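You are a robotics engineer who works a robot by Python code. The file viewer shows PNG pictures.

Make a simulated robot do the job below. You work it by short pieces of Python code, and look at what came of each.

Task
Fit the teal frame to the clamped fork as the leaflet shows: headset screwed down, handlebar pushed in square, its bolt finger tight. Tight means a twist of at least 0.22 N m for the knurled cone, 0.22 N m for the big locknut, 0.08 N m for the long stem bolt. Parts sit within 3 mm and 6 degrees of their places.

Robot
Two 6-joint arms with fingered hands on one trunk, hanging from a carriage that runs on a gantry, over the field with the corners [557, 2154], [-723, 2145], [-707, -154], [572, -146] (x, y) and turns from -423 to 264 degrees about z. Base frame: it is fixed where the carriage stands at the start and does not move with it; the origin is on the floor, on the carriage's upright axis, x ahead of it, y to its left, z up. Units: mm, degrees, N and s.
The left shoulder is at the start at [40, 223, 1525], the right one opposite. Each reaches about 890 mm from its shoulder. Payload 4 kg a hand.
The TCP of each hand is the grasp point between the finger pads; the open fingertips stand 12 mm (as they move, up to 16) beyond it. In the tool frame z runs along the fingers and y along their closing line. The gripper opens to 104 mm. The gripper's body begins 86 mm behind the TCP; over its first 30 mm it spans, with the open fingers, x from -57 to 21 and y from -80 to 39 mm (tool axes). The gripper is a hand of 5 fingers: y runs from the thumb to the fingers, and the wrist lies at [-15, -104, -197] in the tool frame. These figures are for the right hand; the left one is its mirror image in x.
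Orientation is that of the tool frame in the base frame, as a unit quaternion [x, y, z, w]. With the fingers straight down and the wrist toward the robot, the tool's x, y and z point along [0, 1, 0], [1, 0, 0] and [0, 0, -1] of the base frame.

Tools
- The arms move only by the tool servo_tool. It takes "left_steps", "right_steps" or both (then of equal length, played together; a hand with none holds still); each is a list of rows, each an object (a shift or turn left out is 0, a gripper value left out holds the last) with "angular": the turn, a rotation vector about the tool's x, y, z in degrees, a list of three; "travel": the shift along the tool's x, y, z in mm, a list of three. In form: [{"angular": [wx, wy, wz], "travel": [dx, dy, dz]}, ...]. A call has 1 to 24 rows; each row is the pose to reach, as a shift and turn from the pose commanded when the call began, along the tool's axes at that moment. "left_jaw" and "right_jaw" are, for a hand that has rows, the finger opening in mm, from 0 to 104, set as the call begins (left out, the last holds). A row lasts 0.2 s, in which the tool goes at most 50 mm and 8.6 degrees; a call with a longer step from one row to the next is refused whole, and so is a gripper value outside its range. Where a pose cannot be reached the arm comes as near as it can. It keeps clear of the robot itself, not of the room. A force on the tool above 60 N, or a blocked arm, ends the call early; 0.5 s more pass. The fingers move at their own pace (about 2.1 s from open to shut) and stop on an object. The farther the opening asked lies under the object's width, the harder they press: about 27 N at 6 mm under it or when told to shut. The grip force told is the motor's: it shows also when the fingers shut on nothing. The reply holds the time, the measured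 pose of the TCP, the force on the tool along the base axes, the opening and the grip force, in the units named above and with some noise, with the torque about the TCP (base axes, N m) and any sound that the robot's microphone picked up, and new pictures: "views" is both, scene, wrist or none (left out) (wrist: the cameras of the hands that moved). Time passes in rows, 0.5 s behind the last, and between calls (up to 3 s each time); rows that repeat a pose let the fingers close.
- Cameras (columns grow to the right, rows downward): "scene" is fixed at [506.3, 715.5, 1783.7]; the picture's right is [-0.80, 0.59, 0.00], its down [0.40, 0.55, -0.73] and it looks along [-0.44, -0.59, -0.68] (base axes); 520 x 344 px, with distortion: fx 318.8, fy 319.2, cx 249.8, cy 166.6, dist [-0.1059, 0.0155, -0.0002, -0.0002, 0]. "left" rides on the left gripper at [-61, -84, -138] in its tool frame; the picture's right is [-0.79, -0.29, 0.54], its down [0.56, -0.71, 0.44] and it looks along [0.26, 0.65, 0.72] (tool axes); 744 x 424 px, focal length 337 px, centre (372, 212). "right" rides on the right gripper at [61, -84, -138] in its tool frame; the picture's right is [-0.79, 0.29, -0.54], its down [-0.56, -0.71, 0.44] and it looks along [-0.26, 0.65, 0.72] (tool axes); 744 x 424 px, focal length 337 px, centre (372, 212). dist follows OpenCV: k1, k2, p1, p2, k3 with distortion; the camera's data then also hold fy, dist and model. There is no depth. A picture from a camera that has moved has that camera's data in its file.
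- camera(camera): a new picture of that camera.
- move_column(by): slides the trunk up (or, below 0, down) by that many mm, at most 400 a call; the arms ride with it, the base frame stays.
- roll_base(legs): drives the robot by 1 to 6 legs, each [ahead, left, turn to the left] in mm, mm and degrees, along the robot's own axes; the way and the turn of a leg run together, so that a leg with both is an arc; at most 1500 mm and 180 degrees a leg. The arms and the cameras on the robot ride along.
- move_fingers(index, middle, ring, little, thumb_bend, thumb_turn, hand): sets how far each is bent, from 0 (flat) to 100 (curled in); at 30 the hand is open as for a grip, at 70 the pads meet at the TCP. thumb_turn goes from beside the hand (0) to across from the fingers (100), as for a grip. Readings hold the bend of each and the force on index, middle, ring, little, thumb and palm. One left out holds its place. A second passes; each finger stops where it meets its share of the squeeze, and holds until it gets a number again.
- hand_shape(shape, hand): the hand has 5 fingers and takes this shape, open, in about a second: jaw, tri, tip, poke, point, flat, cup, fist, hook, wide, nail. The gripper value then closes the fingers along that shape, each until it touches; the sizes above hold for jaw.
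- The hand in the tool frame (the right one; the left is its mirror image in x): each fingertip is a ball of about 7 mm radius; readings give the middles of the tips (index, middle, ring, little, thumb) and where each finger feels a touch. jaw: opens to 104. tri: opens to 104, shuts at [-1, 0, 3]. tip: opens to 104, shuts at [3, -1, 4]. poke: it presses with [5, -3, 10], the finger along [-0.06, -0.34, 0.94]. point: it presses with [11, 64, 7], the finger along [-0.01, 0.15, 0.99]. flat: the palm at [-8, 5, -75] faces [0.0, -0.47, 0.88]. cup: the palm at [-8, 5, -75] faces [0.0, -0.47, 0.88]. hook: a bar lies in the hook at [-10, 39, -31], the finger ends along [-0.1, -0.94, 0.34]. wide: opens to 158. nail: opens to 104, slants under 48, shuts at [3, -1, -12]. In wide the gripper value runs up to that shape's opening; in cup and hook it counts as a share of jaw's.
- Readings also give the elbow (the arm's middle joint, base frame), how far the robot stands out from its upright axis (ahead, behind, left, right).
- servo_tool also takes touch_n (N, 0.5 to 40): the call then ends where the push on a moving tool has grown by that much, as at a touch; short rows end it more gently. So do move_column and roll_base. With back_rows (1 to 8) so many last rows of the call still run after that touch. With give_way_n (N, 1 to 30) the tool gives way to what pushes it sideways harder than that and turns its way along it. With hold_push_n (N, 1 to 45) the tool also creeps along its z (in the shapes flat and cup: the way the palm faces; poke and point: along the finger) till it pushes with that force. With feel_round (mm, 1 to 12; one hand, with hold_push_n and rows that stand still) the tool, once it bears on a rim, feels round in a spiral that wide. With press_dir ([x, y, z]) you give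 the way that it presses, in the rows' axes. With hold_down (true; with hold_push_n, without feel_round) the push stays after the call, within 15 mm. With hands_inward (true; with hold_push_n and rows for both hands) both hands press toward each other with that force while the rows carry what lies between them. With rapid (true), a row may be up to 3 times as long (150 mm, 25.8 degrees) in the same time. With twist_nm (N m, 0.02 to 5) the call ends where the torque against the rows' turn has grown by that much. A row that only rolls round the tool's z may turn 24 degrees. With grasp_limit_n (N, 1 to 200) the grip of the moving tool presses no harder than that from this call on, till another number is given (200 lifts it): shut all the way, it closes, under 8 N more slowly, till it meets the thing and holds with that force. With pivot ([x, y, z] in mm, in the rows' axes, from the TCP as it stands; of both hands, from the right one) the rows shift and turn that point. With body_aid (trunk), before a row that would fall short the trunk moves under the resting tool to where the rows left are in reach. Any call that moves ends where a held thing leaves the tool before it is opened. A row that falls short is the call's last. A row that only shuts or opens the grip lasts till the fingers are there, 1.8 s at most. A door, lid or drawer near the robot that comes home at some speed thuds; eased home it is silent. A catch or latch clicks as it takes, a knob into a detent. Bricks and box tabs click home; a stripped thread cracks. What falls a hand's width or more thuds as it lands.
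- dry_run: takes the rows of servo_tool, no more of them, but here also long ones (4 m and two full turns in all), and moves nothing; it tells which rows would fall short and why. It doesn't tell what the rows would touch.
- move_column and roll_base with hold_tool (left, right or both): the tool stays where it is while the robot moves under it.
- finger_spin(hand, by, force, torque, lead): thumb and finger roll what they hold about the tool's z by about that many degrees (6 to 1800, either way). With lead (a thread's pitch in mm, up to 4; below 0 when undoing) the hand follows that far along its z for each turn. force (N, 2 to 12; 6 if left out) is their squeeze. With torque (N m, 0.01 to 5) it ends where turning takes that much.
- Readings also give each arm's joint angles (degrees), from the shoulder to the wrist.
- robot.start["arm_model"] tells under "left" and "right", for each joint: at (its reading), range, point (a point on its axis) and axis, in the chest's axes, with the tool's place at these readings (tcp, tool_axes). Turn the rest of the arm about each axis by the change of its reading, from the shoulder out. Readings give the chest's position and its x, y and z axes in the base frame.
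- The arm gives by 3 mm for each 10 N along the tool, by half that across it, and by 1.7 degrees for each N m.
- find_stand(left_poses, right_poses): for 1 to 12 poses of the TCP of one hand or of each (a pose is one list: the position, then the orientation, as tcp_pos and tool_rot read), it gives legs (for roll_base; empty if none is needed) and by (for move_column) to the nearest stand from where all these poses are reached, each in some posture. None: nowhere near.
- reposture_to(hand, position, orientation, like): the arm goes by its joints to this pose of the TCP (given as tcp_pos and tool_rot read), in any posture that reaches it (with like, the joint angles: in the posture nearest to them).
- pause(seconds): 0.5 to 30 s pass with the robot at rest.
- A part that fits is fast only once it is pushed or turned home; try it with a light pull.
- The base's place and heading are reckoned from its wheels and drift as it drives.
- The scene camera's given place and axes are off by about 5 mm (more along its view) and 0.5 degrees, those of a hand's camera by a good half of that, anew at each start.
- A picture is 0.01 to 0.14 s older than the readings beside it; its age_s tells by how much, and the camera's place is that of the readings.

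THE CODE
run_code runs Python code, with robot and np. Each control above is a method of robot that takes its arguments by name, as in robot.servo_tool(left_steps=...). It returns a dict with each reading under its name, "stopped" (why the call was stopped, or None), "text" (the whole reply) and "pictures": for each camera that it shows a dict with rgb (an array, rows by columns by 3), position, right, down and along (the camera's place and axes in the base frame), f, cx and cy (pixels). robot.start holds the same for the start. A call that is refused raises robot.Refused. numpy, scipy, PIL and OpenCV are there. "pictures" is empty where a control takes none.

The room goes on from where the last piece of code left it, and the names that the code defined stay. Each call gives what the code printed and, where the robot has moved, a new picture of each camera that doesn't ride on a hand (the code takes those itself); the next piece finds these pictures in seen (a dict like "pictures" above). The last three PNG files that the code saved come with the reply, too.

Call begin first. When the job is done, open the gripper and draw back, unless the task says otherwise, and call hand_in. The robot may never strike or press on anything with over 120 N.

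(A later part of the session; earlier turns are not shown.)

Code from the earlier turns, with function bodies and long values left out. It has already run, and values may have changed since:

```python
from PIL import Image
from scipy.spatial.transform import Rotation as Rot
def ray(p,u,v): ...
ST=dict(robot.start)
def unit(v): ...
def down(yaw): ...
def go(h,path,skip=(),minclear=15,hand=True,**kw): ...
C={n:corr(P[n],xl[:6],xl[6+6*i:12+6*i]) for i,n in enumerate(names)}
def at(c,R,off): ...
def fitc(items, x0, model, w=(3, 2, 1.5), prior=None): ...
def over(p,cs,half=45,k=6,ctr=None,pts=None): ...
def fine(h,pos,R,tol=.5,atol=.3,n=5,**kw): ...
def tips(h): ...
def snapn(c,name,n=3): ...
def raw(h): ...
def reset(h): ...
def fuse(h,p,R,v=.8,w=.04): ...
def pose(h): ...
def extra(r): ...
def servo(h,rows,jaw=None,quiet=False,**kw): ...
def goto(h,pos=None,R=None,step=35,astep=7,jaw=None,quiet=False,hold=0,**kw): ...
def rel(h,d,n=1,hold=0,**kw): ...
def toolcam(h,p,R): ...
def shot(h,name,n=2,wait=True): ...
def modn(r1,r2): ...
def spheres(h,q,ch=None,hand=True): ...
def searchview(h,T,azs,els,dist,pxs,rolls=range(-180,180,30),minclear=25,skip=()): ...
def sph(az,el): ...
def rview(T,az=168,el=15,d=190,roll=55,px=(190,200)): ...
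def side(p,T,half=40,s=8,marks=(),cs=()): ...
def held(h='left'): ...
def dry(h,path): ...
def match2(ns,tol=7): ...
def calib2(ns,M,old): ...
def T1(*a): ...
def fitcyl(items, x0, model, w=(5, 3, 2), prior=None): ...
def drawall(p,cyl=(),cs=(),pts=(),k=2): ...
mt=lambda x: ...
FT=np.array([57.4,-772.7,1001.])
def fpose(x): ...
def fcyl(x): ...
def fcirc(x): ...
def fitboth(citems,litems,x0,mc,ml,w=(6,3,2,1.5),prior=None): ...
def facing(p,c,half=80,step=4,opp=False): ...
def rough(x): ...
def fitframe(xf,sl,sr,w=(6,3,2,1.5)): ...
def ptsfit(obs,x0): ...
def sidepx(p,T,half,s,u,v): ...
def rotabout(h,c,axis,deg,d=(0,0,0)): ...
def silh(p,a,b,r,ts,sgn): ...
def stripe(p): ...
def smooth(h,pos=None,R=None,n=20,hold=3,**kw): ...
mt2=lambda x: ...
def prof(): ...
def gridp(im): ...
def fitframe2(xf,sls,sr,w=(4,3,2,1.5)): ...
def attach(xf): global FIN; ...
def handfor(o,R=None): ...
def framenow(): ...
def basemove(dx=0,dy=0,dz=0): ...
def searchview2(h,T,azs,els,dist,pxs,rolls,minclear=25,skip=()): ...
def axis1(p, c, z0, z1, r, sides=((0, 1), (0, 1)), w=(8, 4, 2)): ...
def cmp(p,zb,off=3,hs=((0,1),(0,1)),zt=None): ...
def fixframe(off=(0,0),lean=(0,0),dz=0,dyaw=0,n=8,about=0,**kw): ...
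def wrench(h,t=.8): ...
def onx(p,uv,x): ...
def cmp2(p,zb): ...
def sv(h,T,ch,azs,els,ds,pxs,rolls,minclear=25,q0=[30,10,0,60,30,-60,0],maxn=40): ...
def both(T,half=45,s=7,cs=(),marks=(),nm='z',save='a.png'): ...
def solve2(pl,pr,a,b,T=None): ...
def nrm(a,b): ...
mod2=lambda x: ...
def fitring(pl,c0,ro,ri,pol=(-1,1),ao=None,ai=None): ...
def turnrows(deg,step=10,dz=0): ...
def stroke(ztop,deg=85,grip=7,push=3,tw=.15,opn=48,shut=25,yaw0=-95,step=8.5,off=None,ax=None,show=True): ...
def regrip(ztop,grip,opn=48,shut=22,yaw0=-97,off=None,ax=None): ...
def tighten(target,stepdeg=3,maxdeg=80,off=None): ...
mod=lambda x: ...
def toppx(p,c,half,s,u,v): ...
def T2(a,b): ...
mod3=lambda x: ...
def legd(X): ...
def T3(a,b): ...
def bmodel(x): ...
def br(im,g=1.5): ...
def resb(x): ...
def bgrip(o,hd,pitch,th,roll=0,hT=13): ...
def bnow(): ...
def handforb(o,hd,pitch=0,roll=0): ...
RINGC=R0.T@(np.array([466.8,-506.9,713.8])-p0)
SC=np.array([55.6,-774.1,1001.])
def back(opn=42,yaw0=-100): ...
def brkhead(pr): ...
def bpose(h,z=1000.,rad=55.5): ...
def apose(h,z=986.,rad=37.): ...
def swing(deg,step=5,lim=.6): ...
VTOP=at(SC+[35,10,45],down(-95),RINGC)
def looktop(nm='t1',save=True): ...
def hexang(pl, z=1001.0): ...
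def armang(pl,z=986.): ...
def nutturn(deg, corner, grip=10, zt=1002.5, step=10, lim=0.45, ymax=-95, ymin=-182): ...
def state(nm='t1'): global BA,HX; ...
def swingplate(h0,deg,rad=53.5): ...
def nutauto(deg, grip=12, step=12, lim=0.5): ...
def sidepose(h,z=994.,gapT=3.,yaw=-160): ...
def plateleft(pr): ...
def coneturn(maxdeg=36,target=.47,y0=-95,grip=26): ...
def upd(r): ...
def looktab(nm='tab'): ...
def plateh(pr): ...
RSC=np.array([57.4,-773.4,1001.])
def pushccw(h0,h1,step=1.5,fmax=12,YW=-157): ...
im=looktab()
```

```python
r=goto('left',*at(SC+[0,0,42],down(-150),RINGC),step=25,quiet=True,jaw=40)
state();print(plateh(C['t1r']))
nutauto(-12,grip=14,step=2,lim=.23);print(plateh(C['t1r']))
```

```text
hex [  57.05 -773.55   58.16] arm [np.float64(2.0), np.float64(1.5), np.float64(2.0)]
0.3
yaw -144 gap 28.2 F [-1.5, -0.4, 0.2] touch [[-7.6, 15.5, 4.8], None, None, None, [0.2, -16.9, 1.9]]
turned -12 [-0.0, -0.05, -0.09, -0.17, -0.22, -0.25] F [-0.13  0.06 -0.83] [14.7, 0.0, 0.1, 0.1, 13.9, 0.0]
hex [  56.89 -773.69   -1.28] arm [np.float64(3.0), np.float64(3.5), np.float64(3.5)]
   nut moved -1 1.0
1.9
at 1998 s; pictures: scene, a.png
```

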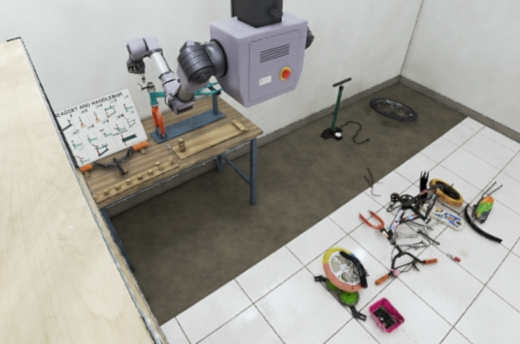

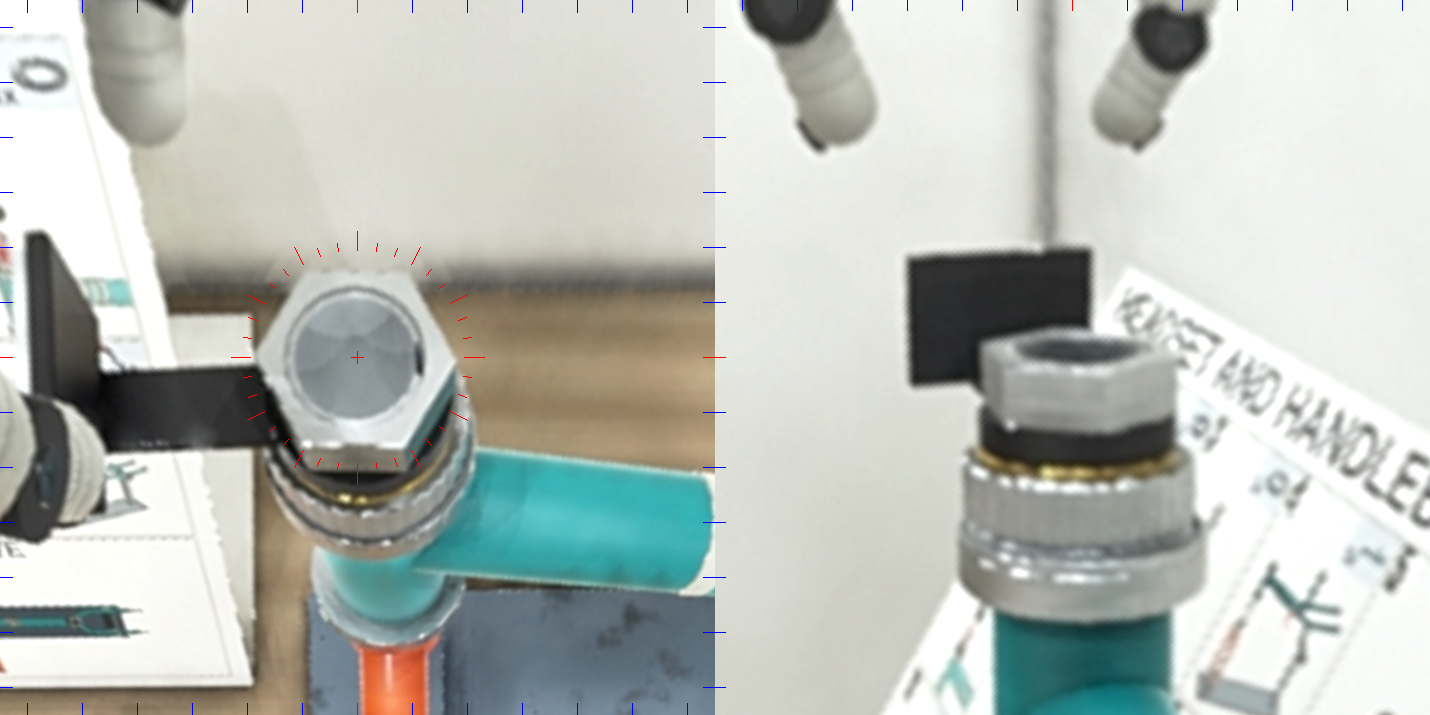

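```python
HX[2]=0.
nutauto(30,grip=16,step=4,lim=.49);print(plateh(C['t1r']))
```

```text
yaw -142 gap 27.1 F [-0.4, 1.7, -0.3] touch [[-7.0, 16.2, 4.3], None, None, None, [0.0, -15.9, 2.5]]
turned 30 [0.15, 0.24, 0.29, 0.33, 0.4, 0.45, 0.46, 0.48] F [-0.3   0.89  1.07] [18.4, 0.1, 0.0, 0.0, 18.2, 0.0]
hex [  56.56 -773.73   53.6 ] arm [np.float64(-2.0), np.float64(-2.5), np.float64(-2.0)]
   nut moved 6 -4.4
-3.9
at 2020 s; pictures: scene, a.png
```

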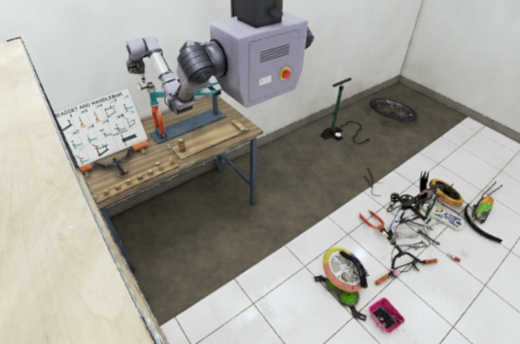

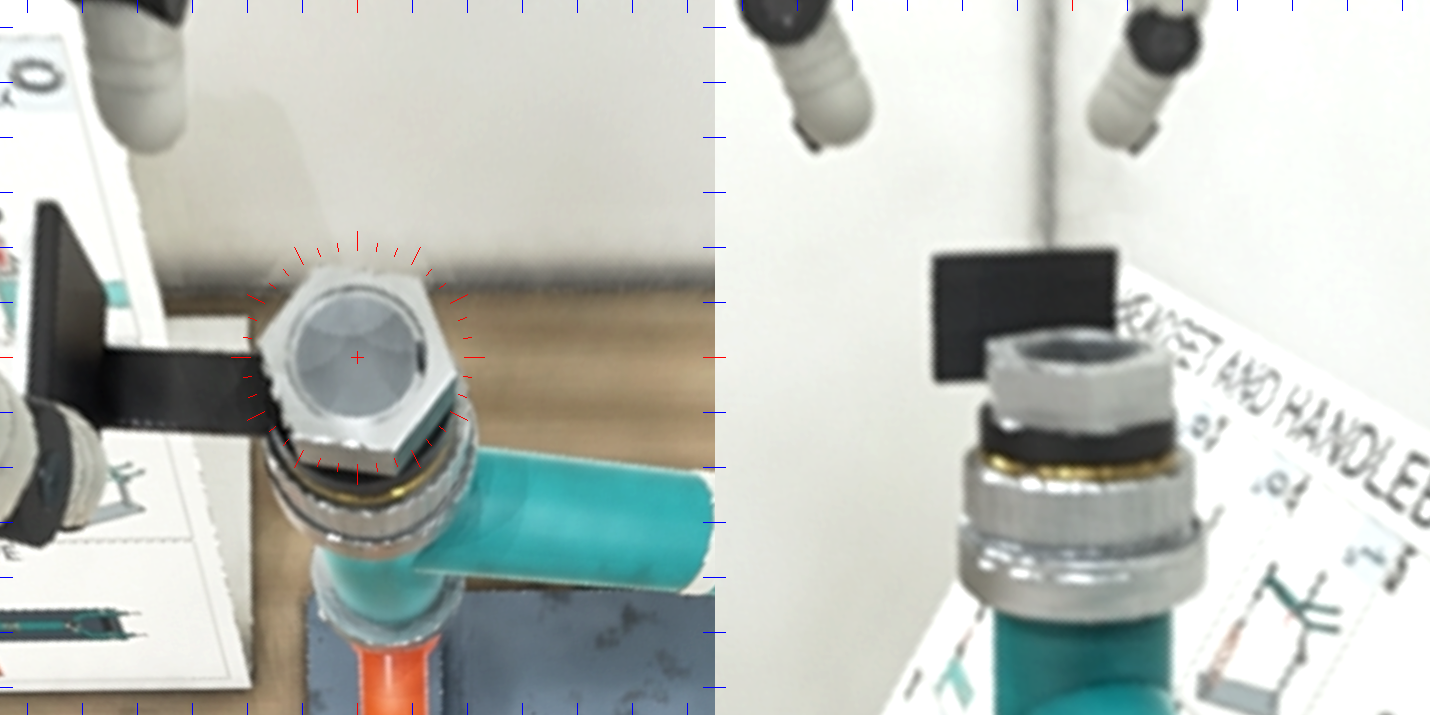

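```python
C['tabA']=C['tab']
im=looktab();C['tabB']=C['tab']
f=lambda pl: br(side(pl,[SC[0]-11,SC[1],985],10,35),1.5)
Image.fromarray(np.hstack([f(C['tabA']),f(C['tabB'])])).save('a.png')
r=goto('left',*at(SC+[0,0,42],down(-150),RINGC),step=25,quiet=True,jaw=40)
```

```text
at 2025 s; pictures: scene, a.png
```

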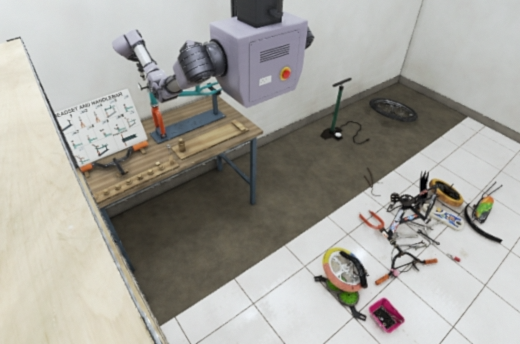

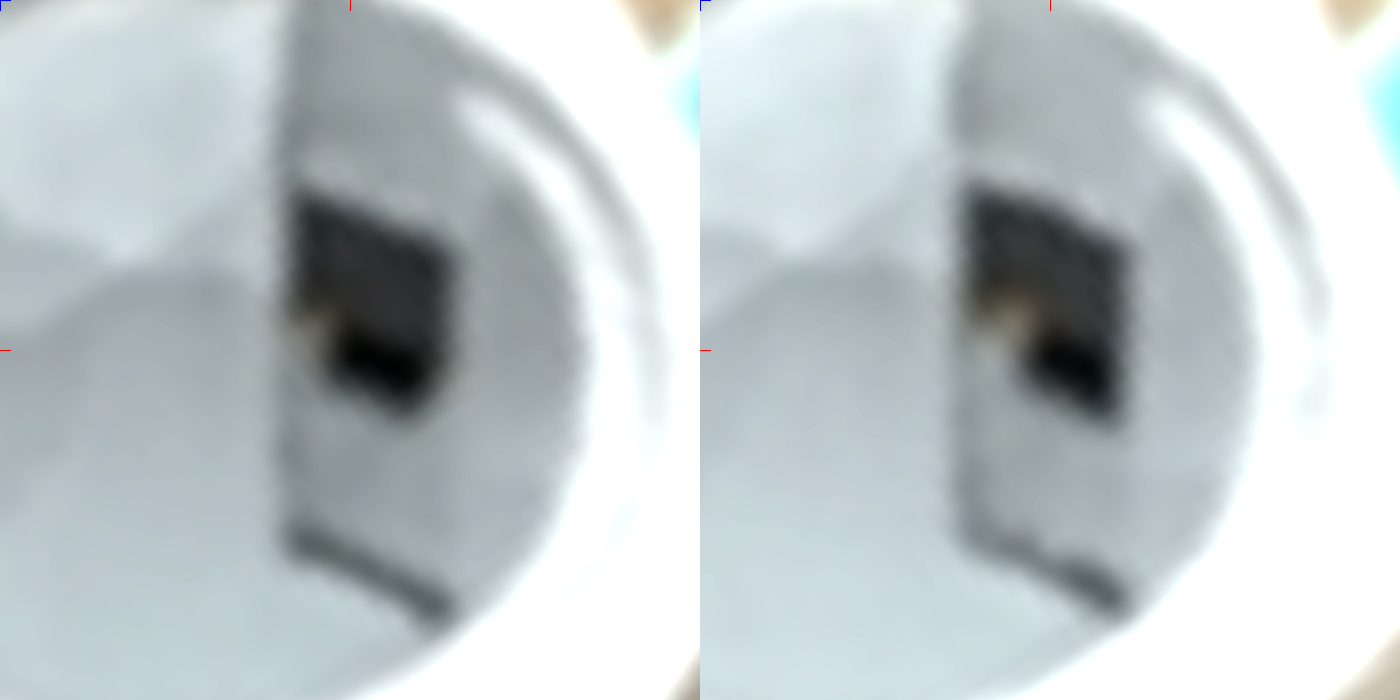

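```python
def nutgrip(yaw,grip=16,zt=1002.5):
    r=goto('left',*at([SC[0],SC[1],zt+32],down(yaw),RINGC),step=25,astep=8,jaw=40,quiet=True)
    r=goto('left',*at([SC[0],SC[1],zt],down(yaw),RINGC),step=6,touch_n=3,hold=1,quiet=True)
    if r['stopped']: print('stopped');return
    r=rel('left',[0,0,0],n=1,hold=3,jaw=20,grasp_limit_n=grip,quiet=True)
    print('gap',r['left_finger_gap'],'F',r['left_ft_force'],r.get('left_touch'))
def nutstep(d):
    r=servo('left',turnrows(d,4),pivot=(RINGC+[0,0,5.]).tolist(),quiet=True)
    F,T=wrench('left',.5);p0,R0=pose('left');tz=T[2]+np.cross((p0-SC)/1000,F)[2]
    pr=shot('right','t4',n=2,wait=False)
    try: ph=plateh(pr)
    except Exception as e: ph=None
    print(d,'tz',round(tz,2),'F',F,'plate',ph,'gap',ST['left_finger_gap'])
    return tz,ph
def nutfree():
    r=rel('left',[0,0,0],n=1,hold=2,jaw=40,quiet=True)
    r=rel('left',[0,0,32],n=4,quiet=True)
state();C['k0']=C['t1r'];print(plateh(C['t1r']))
nutgrip(-6-22-120,16)
nutstep(0.01)
Image.fromarray(br(side(C['t4'],FT+[0,0,-4],65,8),1.15)).save('a.png')
```

```text
hex [  56.47 -773.71   51.53] arm [np.float64(-2.0), np.float64(-2.0), np.float64(-2.0)]
-3.8
gap 27.5 F [-0.6, 0.1, 0.5] [[-6.6, 15.6, 4.3], None, None, None, [0.0, -14.5, 2.1]]
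0.01 tz 0.09 F [-0.29  0.11  0.31] plate -26.9 gap 27.5
at 2034 s; pictures: scene, a.png
```

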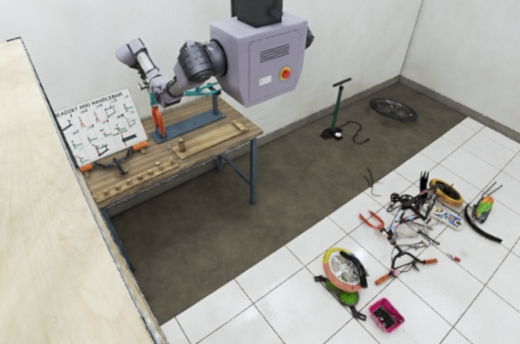

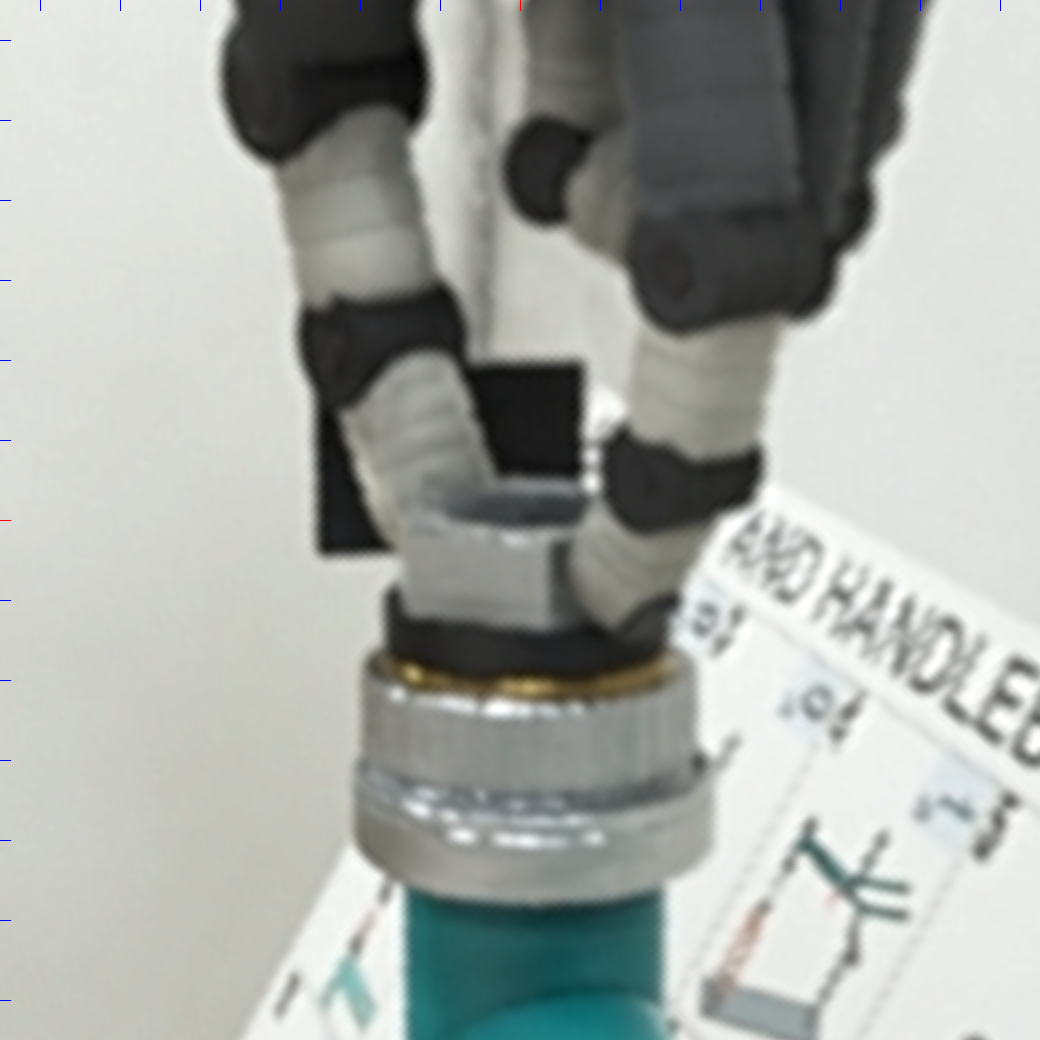

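```python
def plateh2(pr):
    im=side(pr,FT+[0,0,-4],45,10).astype(float).mean(2);row=im[455:475].mean(0)
    j=int(np.argmax(row<110))-1
    u=j+(row[j]-110)/(row[j]-row[j+1]);uv=sidepx(pr,FT+[0,0,-4],45,10,u,465);o,d=ray(pr,*uv)
    f=lambda h:np.cross(unit([d[0],d[1],0]),RSC+Rot.from_euler('z',h,degrees=True).apply([53.6,19.7,0])-o)[2]
    from scipy.optimize import brentq
    return round(brentq(f,-60,30),1)
print(plateh2(C['k0']),plateh2(C['t4']))
def nutstep(d):
    r=servo('left',turnrows(d,4),pivot=(RINGC+[0,0,5.]).tolist(),quiet=True)
    F,T=wrench('left',.5);p0,R0=pose('left');tz=T[2]+np.cross((p0-SC)/1000,F)[2]
    pr=shot('right','t4',n=2,wait=False)
    try: ph=plateh2(pr)
    except Exception as e: ph=None
    print(d,'tz',round(tz,2),'F',F,'plate',ph,'gap',ST['left_finger_gap'])
    return tz,ph
for i in range(12):
    tz,ph=nutstep(-3)
    if ph is None or ph>2.5 or abs(tz)>.5: break
Image.fromarray(br(side(C['t4'],FT+[0,0,-4],65,8),1.15)).save('a.png')
```

```text
-3.6 -3.6
-3 tz -0.07 F [-0.94  1.92  0.02] plate -4.0 gap 27.5
-3 tz -0.13 F [-2.1   2.6  -0.02] plate -3.8 gap 26.4
-3 tz -0.21 F [-2.06  2.17 -0.02] plate -3.5 gap 26.3
-3 tz -0.3 F [-0.65  0.83  0.19] plate -2.5 gap 26.3
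-3 tz -0.33 F [1.05 0.44 0.25] plate -1.9 gap 26.0
-3 tz -0.37 F [ 1.29 -1.05 -0.06] plate -0.9 gap 25.6
-3 tz -0.45 F [ 0.88 -0.33 -0.22] plate 0.1 gap 26.7
-3 tz -0.41 F [ 2.18 -1.22  0.29] plate 1.1 gap 26.8
-3 tz -0.44 F [ 1.28 -0.31  0.34] plate 2.0 gap 26.9
-3 tz -0.37 F [ 1.8  -1.34  0.13] plate 3.0 gap 26.9
at 2044 s; pictures: scene, a.png
```

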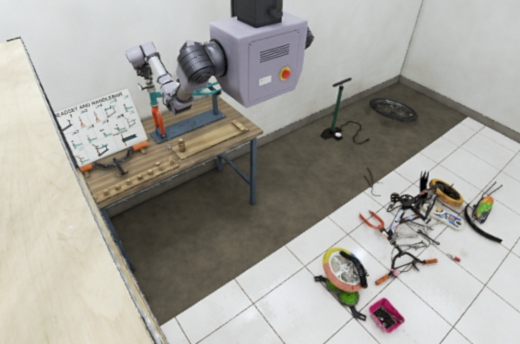

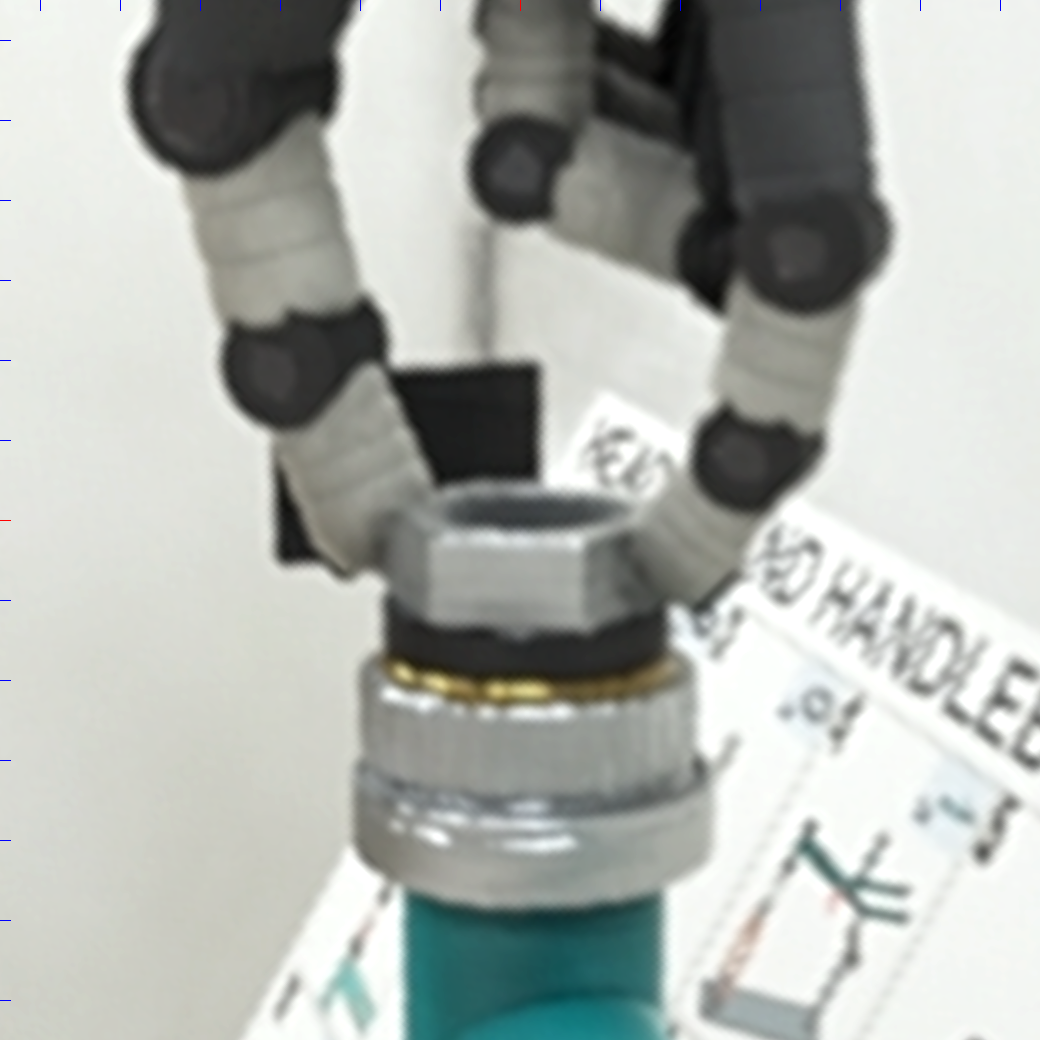

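```python
C['k1']=C['t4']
tz,ph=nutstep(12)
for i in range(10):
    tz,ph=nutstep(6 if tz<.3 else 4)
    if ph is None or ph<1.2 or abs(tz)>.55: break
r=servo('left',turnrows(-8,4),pivot=(RINGC+[0,0,5.]).tolist(),quiet=True)
nutfree();state();print(plateh(C['t1r']),plateh2(C['t1r']))
```

```text
12 tz 0.02 F [ 3.36 -3.88 -0.13] plate 3.8 gap 27.1
6 tz 0.13 F [ 2.   -1.57 -0.09] plate 3.2 gap 27.9
6 tz 0.22 F [-0.35  0.81  1.82] plate 2.7 gap 28.3
6 tz 0.34 F [0.55 1.53 0.3 ] plate 1.6 gap 28.5
4 tz 0.32 F [1.3  1.16 0.09] plate 0.7 gap 28.2
hex [  56.03 -773.88    2.82] arm [np.float64(2.5), np.float64(2.0), np.float64(2.0)]
1.0 1.1
at 2057 s; pictures: scene, a.png
```

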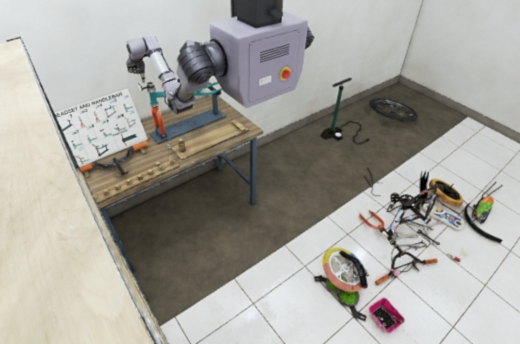

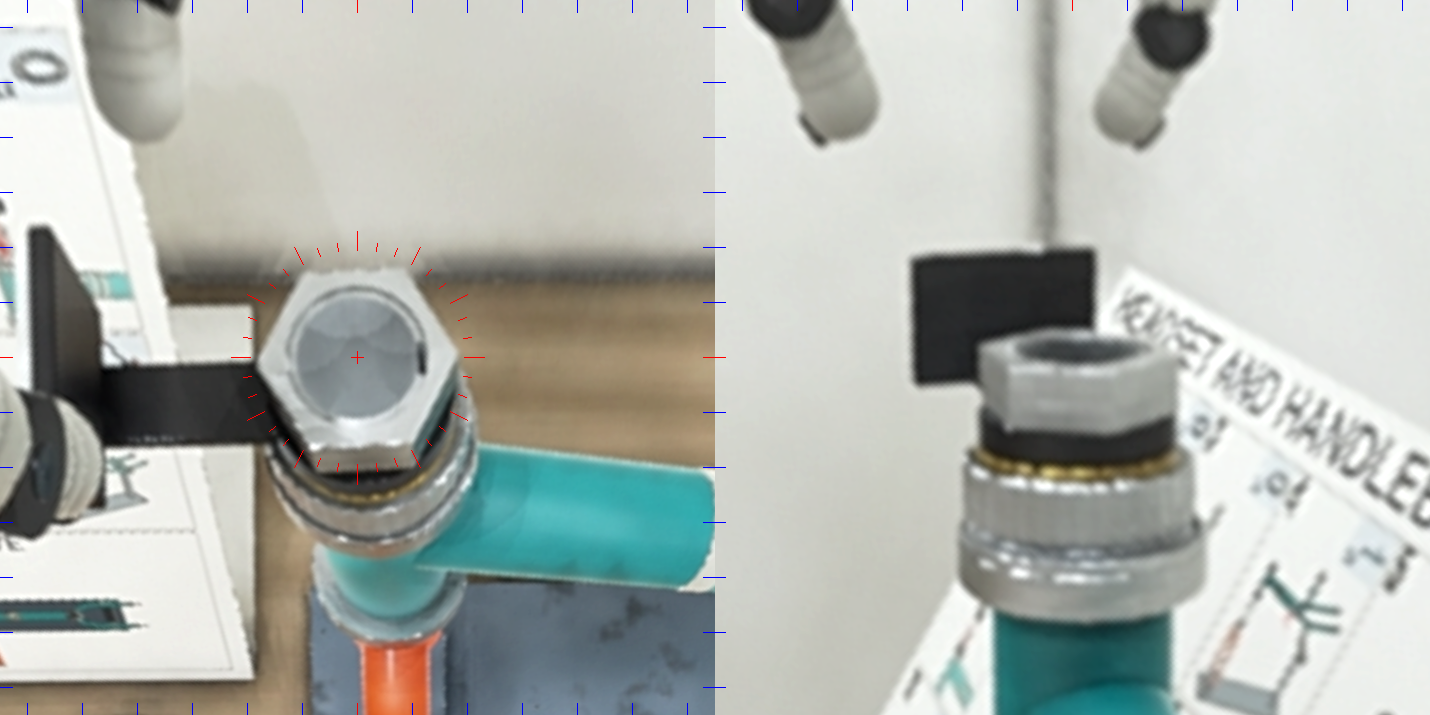

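```python
nutgrip(2-22-120,17)
r=servo('left',turnrows(26,13),pivot=(RINGC+[0,0,5.]).tolist(),quiet=True)
p0,R0=pose('left');print('tz',round(r['left_wrist_torque'][2]+np.cross((p0-SC)/1000,r['left_ft_force'])[2],2),r['left_finger_gap'])
r=servo('left',turnrows(-12,12),pivot=(RINGC+[0,0,5.]).tolist(),quiet=True)
print(r['left_wrist_torque'])
nutfree();state();print(plateh(C['t1r']),plateh2(C['t1r']))
im0=np.array(Image.open('a.png'))
im=looktab();C['tabC']=C['tab']
Image.fromarray(np.hstack([f(C['tabA']),f(C['tabC'])])).save('b.png')
r=goto('left',*at(SC+[0,0,42],down(-150),RINGC),step=25,quiet=True,jaw=40)
```

```text
gap 26.2 F [-0.3, 1.2, 0.0] [[-7.9, 15.3, 4.1], None, None, None, [-0.1, -17.2, 2.8]]
tz 0.11 22.8
[0.0, 0.07, -0.09]
hex [  57.39 -774.68   47.52] arm [np.float64(-5.5), np.float64(-6.0), np.float64(-6.0)]
-6.7 -6.5
at 2075 s; pictures: scene, a.png, b.png
```

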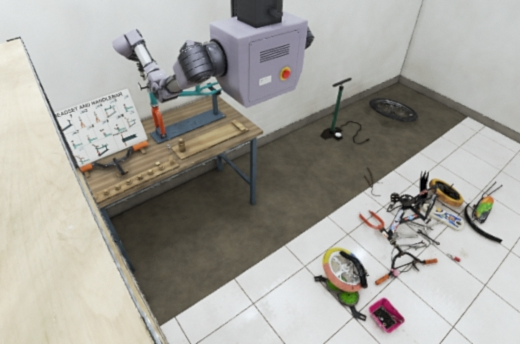

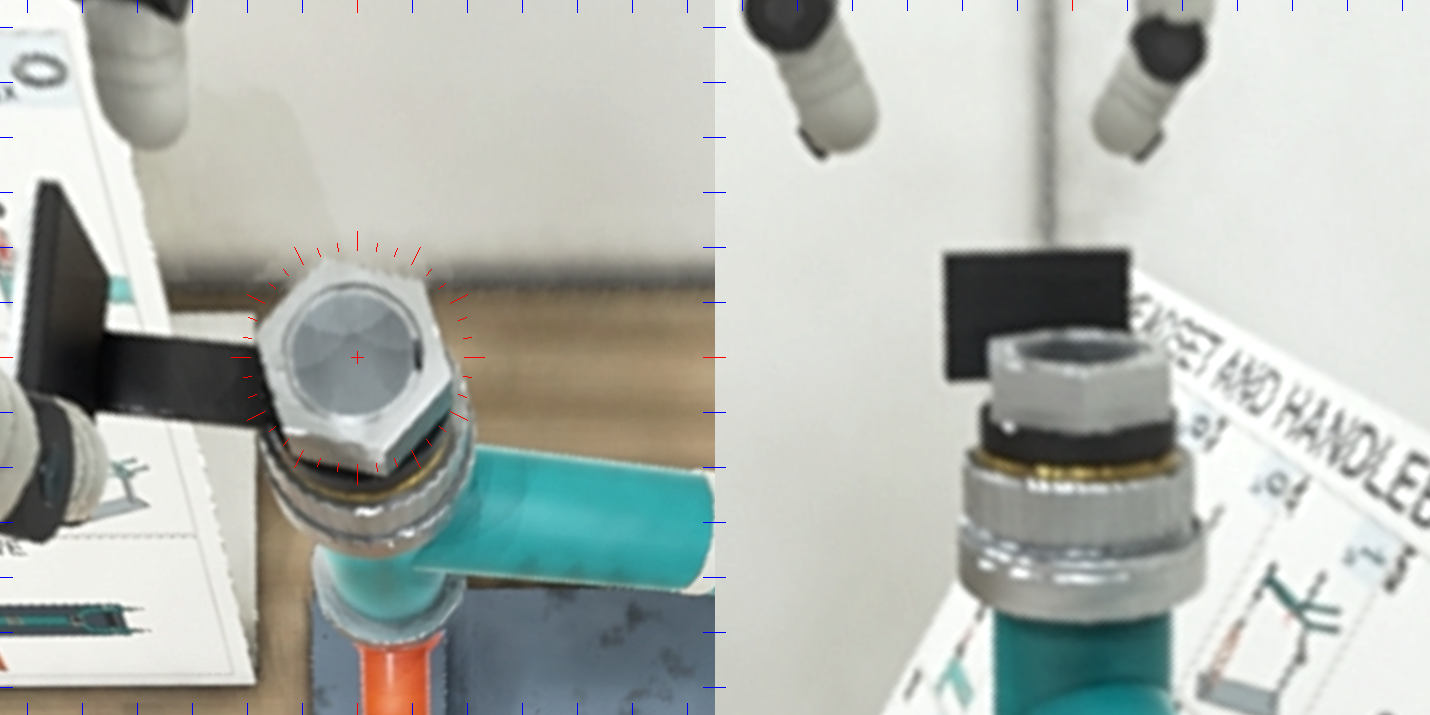

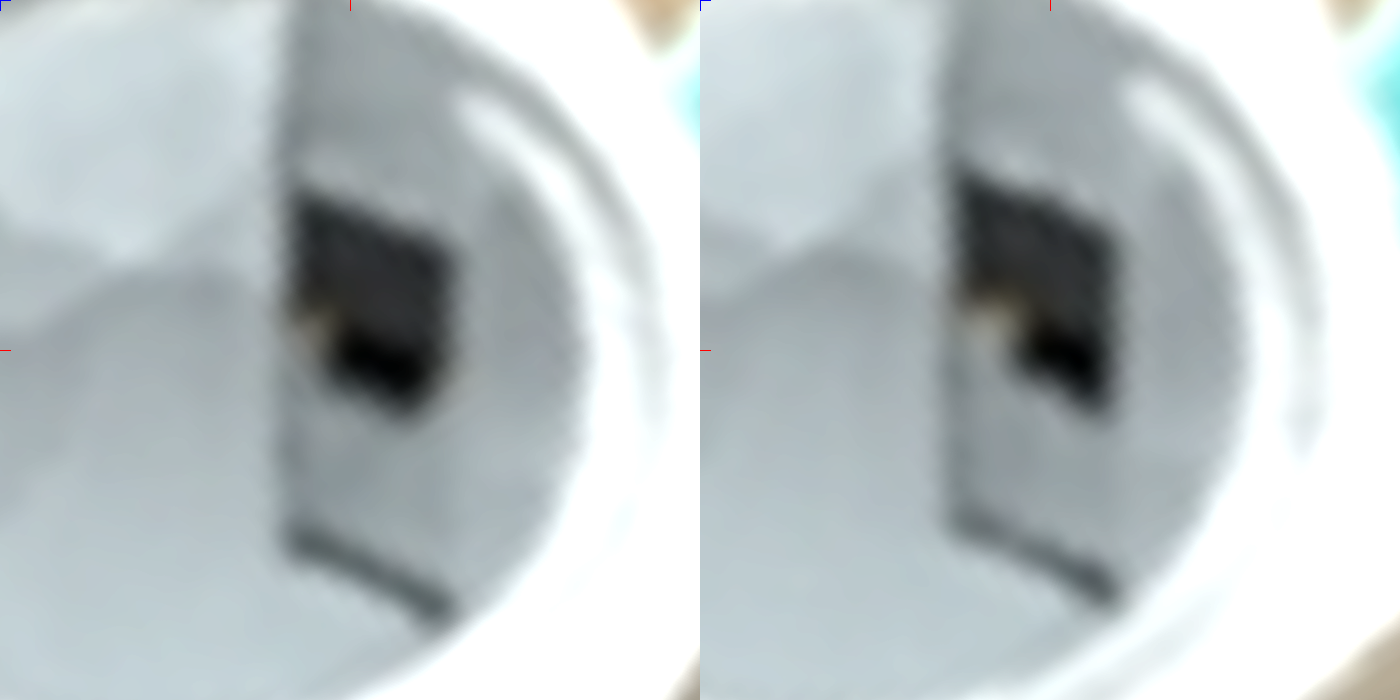

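```python
pushccw(-6.6,1.,step=1.5,fmax=6)
state();print(plateh(C['t1r']),plateh2(C['t1r']))
```

```text
check left err 0.0 margin 13 dq 13 clear (30, 'fork', 'f0') q [ 59.  11.   0.  48.  42. -96. -67.]
t 2077.8 stopped: None
  left [137.2, -808.6, 1014.1] [0.834, -0.551, 0.0, 0.0] F [0.2, 0.0, 0.1] T [-0.01, -0.02, 0.0] gap 41.5 gf 0.1 ff [0.0, 0.0, 0.1, 0.0, 0.0, 0.0] J [58.6, 11.3, 0.0, 49.3, 41.9, -95.9, -67.1]
-6.1 F [-0.07 -0.56  0.25] tz -0.04 plate -6.6
-4.6 F [-0.29 -0.89 -0.23] tz -0.06 plate -6.4
-3.1 F [ 0.26 -0.39  0.16] tz -0.06 plate -4.2
-1.6 F [-0.51 -0.62 -0.06] tz -0.03 plate -4.1
-0.1 F [-0.19 -3.9  -1.03] tz -0.22 plate -3.4
1.4 F [-0.95 -3.78 -1.49] tz -0.26 plate -3.0
2.9 F [-0.47 -5.61 -0.53] tz -0.29 plate -2.1
4.4 F [-0.8  -7.31 -0.69] tz -0.42 plate -1.4
hex [  56.92 -773.7    51.4 ] arm [np.float64(-1.0), np.float64(-1.5), np.float64(-1.0)]
-2.9 -2.9
at 2097 s; pictures: scene, a.png
```

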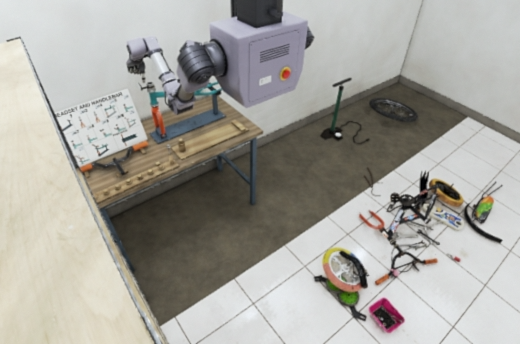

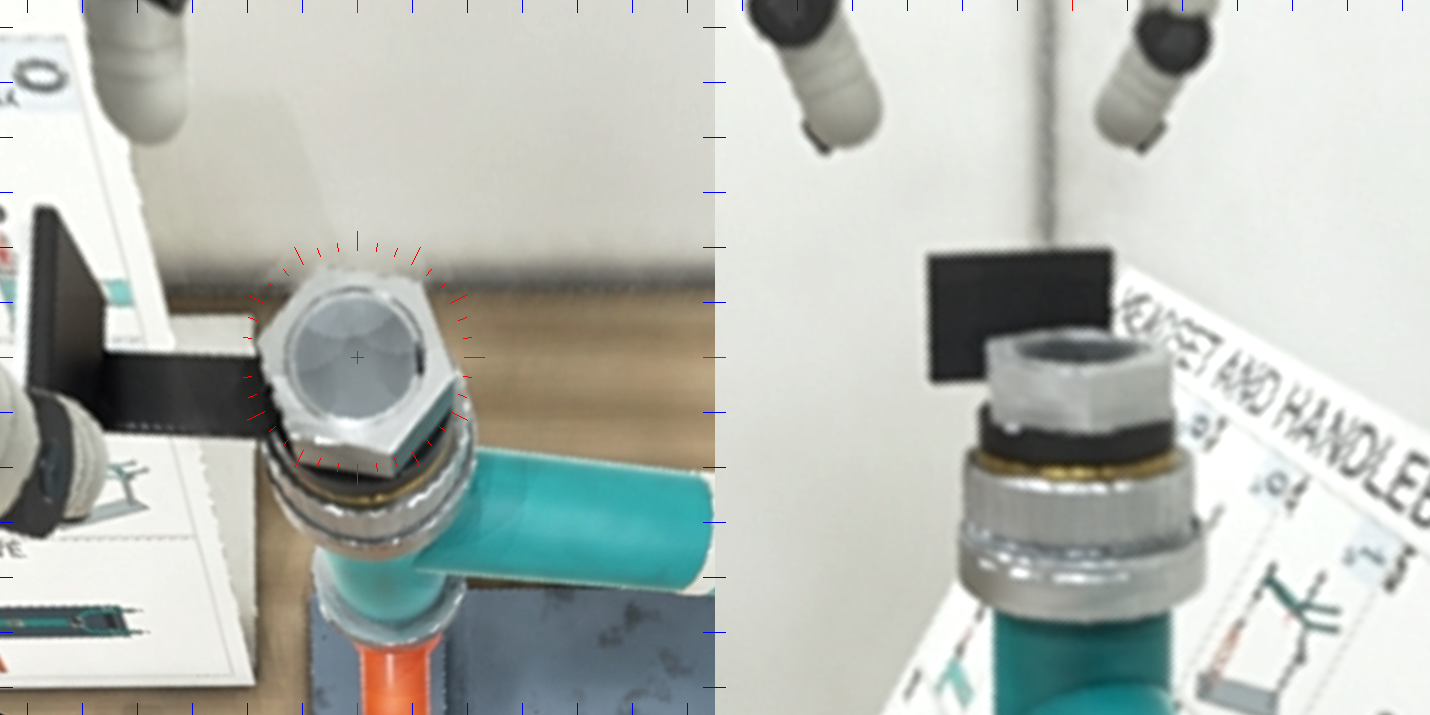

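```python
def creepccw(h0,h1,f0=5.5,YW=-157):
    r=goto('left',*at(SC+[0,0,45],down(YW),RINGC),step=25,quiet=True,jaw=40)
    r=go('left',[sidepose(h0,1045,6,YW),sidepose(h0,1020,6,YW)],skip=('brk',),jaw=40,step=25,minclear=10)
    r=goto('left',*sidepose(h0,996,6,YW),step=4,touch_n=2,hold=1,quiet=True)
    if r['stopped']: return
    r=goto('left',*sidepose(h0,996,1,YW),step=2,hold=1,quiet=True);h=h0-1;Fn=0
    for i in range(30):
        if Fn<f0: h+=1.2;r=goto('left',*sidepose(h,996,0,YW),step=1,hold=1,quiet=True)
        F,T=wrench('left',.5);p0,R0=pose('left');Fn=np.linalg.norm(F)
        pr=shot('right','t4',n=2,wait=False);ph=plateh(pr)
        print(round(h,1),'F',F,'plate',ph)
        if Fn>9 or r['stopped'] or ph-.2*abs(F[1])>=h1: break
    r=goto('left',*sidepose(h,996,16,YW),step=2,hold=1,quiet=True)
    r=rel('left',[0,0,50],n=5,quiet=True)
creepccw(-2.9,2.5)
state();print(plateh(C['t1r']),plateh2(C['t1r']))
im=looktab();C['tabD']=C['tab']
Image.fromarray(np.hstack([f(C['tabA']),f(C['tabD'])])).save('b.png')
r=goto('left',*at(SC+[0,0,42],down(-150),RINGC),step=25,quiet=True,jaw=40)
```

```text
check left err 0.0 margin 13 dq 12 clear (30, 'fork', 'f0') q [ 58.  12.   0.  50.  42. -96. -67.]
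t 2101.2 stopped: None
  left [140.0, -807.1, 1013.0] [0.834, -0.552, -0.001, 0.001] F [0.2, 0.3, 0.5] T [0.0, -0.03, 0.01] gap 40.1 gf 0.0 ff [0.1, 0.0, 0.0, 0.0, 0.1, 0.0] J [58.3, 11.7, 0.0, 49.6, 42.5, -95.9, -67.3]
-2.7 F [-0.12 -0.01 -0.07] plate -2.8
-1.5 F [ 0.2  -0.15  0.34] plate -2.7
-0.3 F [-0.18 -1.29 -0.12] plate -2.6
0.9 F [ 0.01 -3.43 -0.41] plate -1.7
2.1 F [-0.35 -4.92  0.23] plate -1.2
3.3 F [-0.91 -5.99 -0.5 ] plate -0.5
3.3 F [-0.99 -6.15 -1.02] plate -0.5
3.3 F [-0.97 -5.66 -0.44] plate -0.4
3.3 F [-1.09 -5.34 -0.56] plate -0.1
4.5 F [-1.51 -5.19 -0.22] plate 0.0
5.7 F [-1.16 -7.09 -0.62] plate 0.9
5.7 F [-1.57 -7.08 -0.74] plate 1.1
5.7 F [-2.19 -7.25 -0.68] plate 1.2
5.7 F [-2.13 -6.21 -0.59] plate 1.4
5.7 F [-1.97 -6.35 -0.61] plate 1.3
5.7 F [-1.62 -6.42 -0.36] plate 1.4
5.7 F [-1.67 -5.95 -0.82] plate 1.5
5.7 F [-1.18 -5.64 -0.55] plate 1.4
5.7 F [-1.   -5.54 -0.09] plate 1.6
5.7 F [-1.1  -5.1   0.05] plate 1.8
6.9 F [-1.3  -6.05 -0.42] plate 2.5
6.9 F [-1.37 -5.99 -0.07] plate 2.4
6.9 F [-0.85 -5.72  0.  ] plate 2.6
6.9 F [-1.17 -5.76 -0.2 ] plate 2.6
6.9 F [-1.12 -5.49 -0.14] plate 2.7
6.9 F [-1.11 -4.87 -0.35] plate 2.8
8.1 F [-1.36 -6.44 -0.59] plate 3.5
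8.1 F [-1.52 -6.33 -0.71] plate 3.6
8.1 F [-1.69 -6.33 -0.36] plate 3.7
8.1 F [-1.67 -5.79 -0.25] plate 3.9
hex [  56.56 -773.87   55.23] arm [np.float64(3.5), np.float64(3.5), np.float64(3.5)]
2.5 2.6
at 2137 s; pictures: scene, a.png, b.png
```

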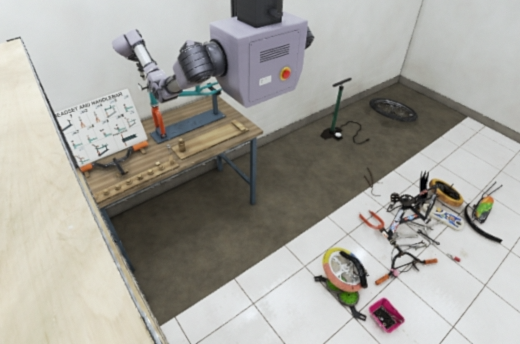

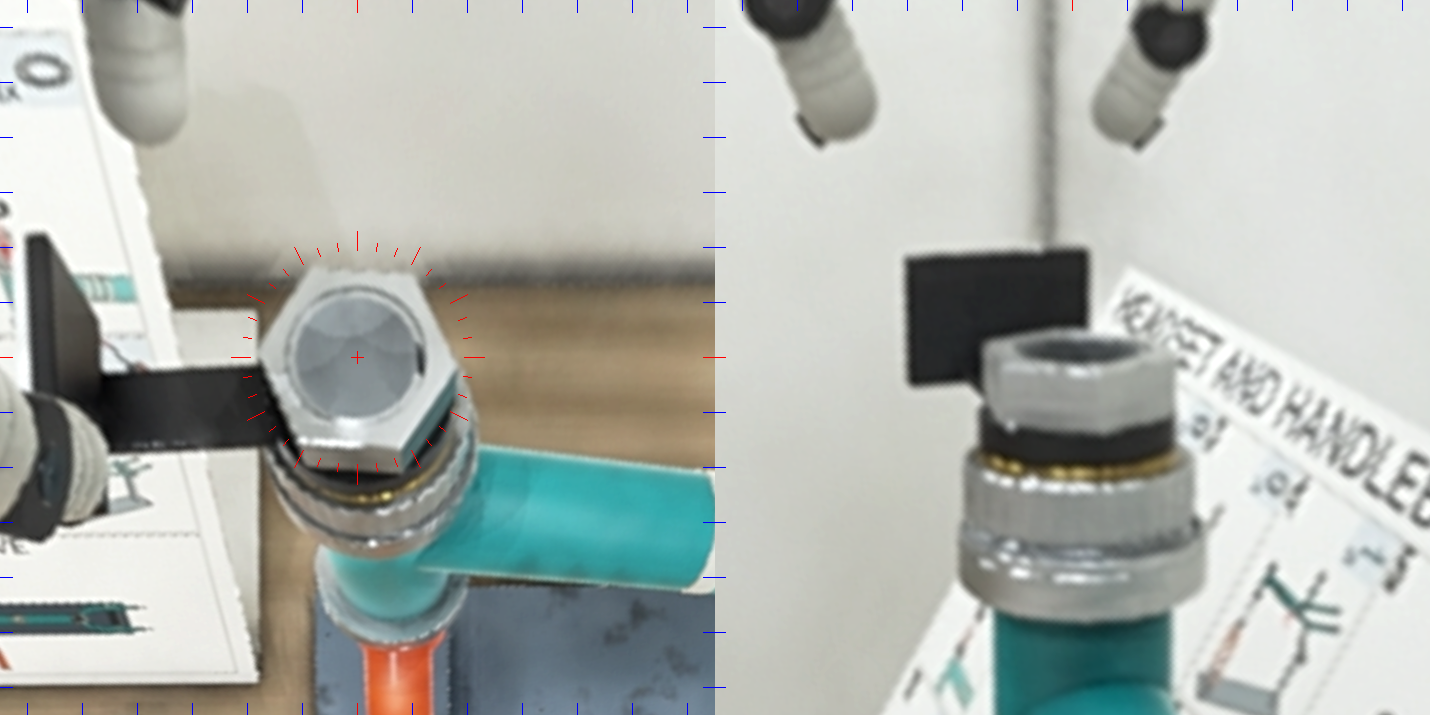

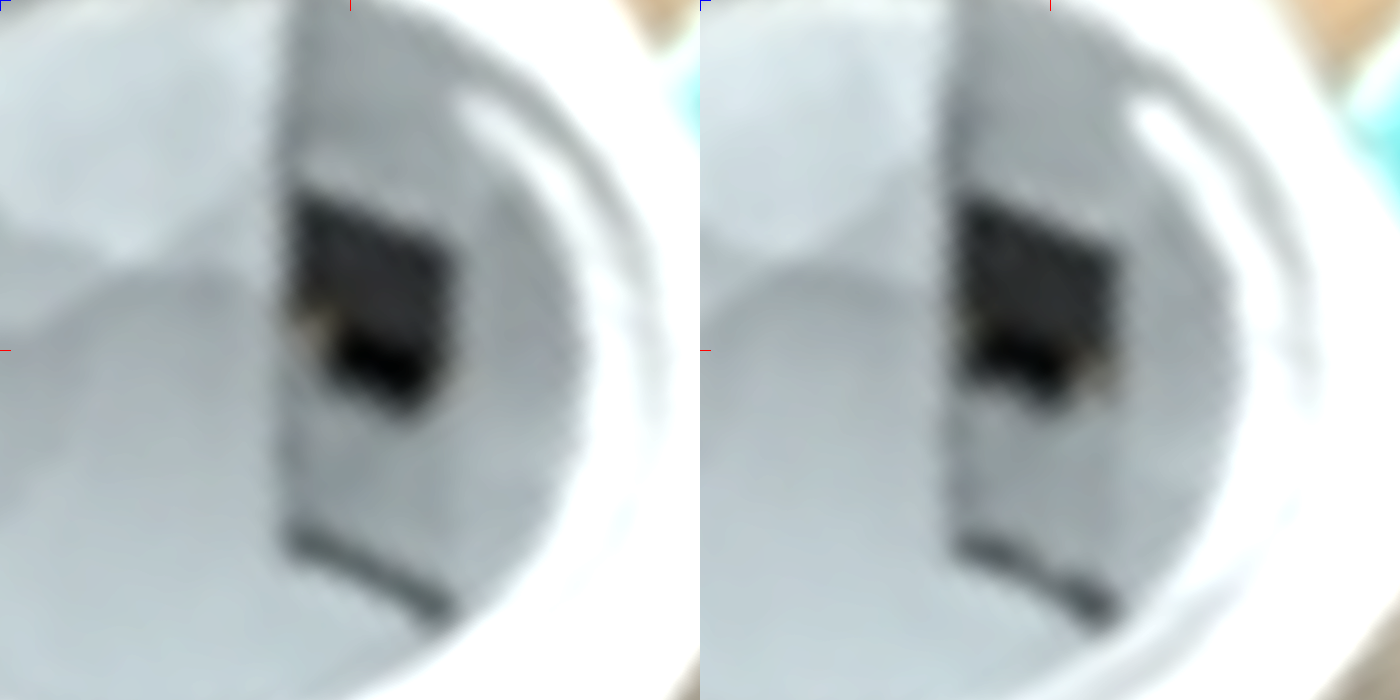

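```python
r=goto('left',*VTOP,step=25,quiet=True)
shot('right','L0',n=8)
nutgrip(-5-22-120,16)
for i in range(12):
    tz,ph=nutstep(-4)
    if ph is None or ph>9 or abs(tz)>.6: break
Image.fromarray(br(side(C['t4'],FT+[0,0,-4],65,8),1.15)).save('a.png')
```

```text
gap 29.4 F [-0.7, -0.8, 0.0] [[-6.4, 15.8, 3.8], None, None, None, [-0.4, -14.8, 2.1]]
-4 tz 0.01 F [-1.18  0.79 -0.13] plate 2.2 gap 28.3
-4 tz -0.17 F [-1.53  1.74  0.23] plate 2.7 gap 27.2
-4 tz -0.24 F [-2.46  1.46  0.69] plate 3.0 gap 27.3
-4 tz -0.28 F [-0.43  0.37  0.31] plate 3.9 gap 27.2
-4 tz -0.36 F [-0.27 -0.27 -0.02] plate 4.4 gap 27.6
-4 tz -0.46 F [-0.77 -0.99  0.4 ] plate 5.2 gap 27.5
-4 tz -0.43 F [-0.12 -0.89 -0.37] plate 5.3 gap 27.6
-4 tz -0.42 F [ 1.72 -0.92 -0.17] plate 5.1 gap 27.6
-4 tz -0.4 F [ 0.12 -1.65  0.02] plate 5.4 gap 27.6
-4 tz -0.42 F [ 1.92 -0.94 -0.23] plate 5.2 gap 27.6
-4 tz -0.31 F [ 1.8  -0.85  0.43] plate 5.2 gap 27.6
-4 tz -0.33 F [ 0.95 -0.12 -0.09] plate 5.3 gap 27.6
at 2158 s; pictures: scene, a.png
```

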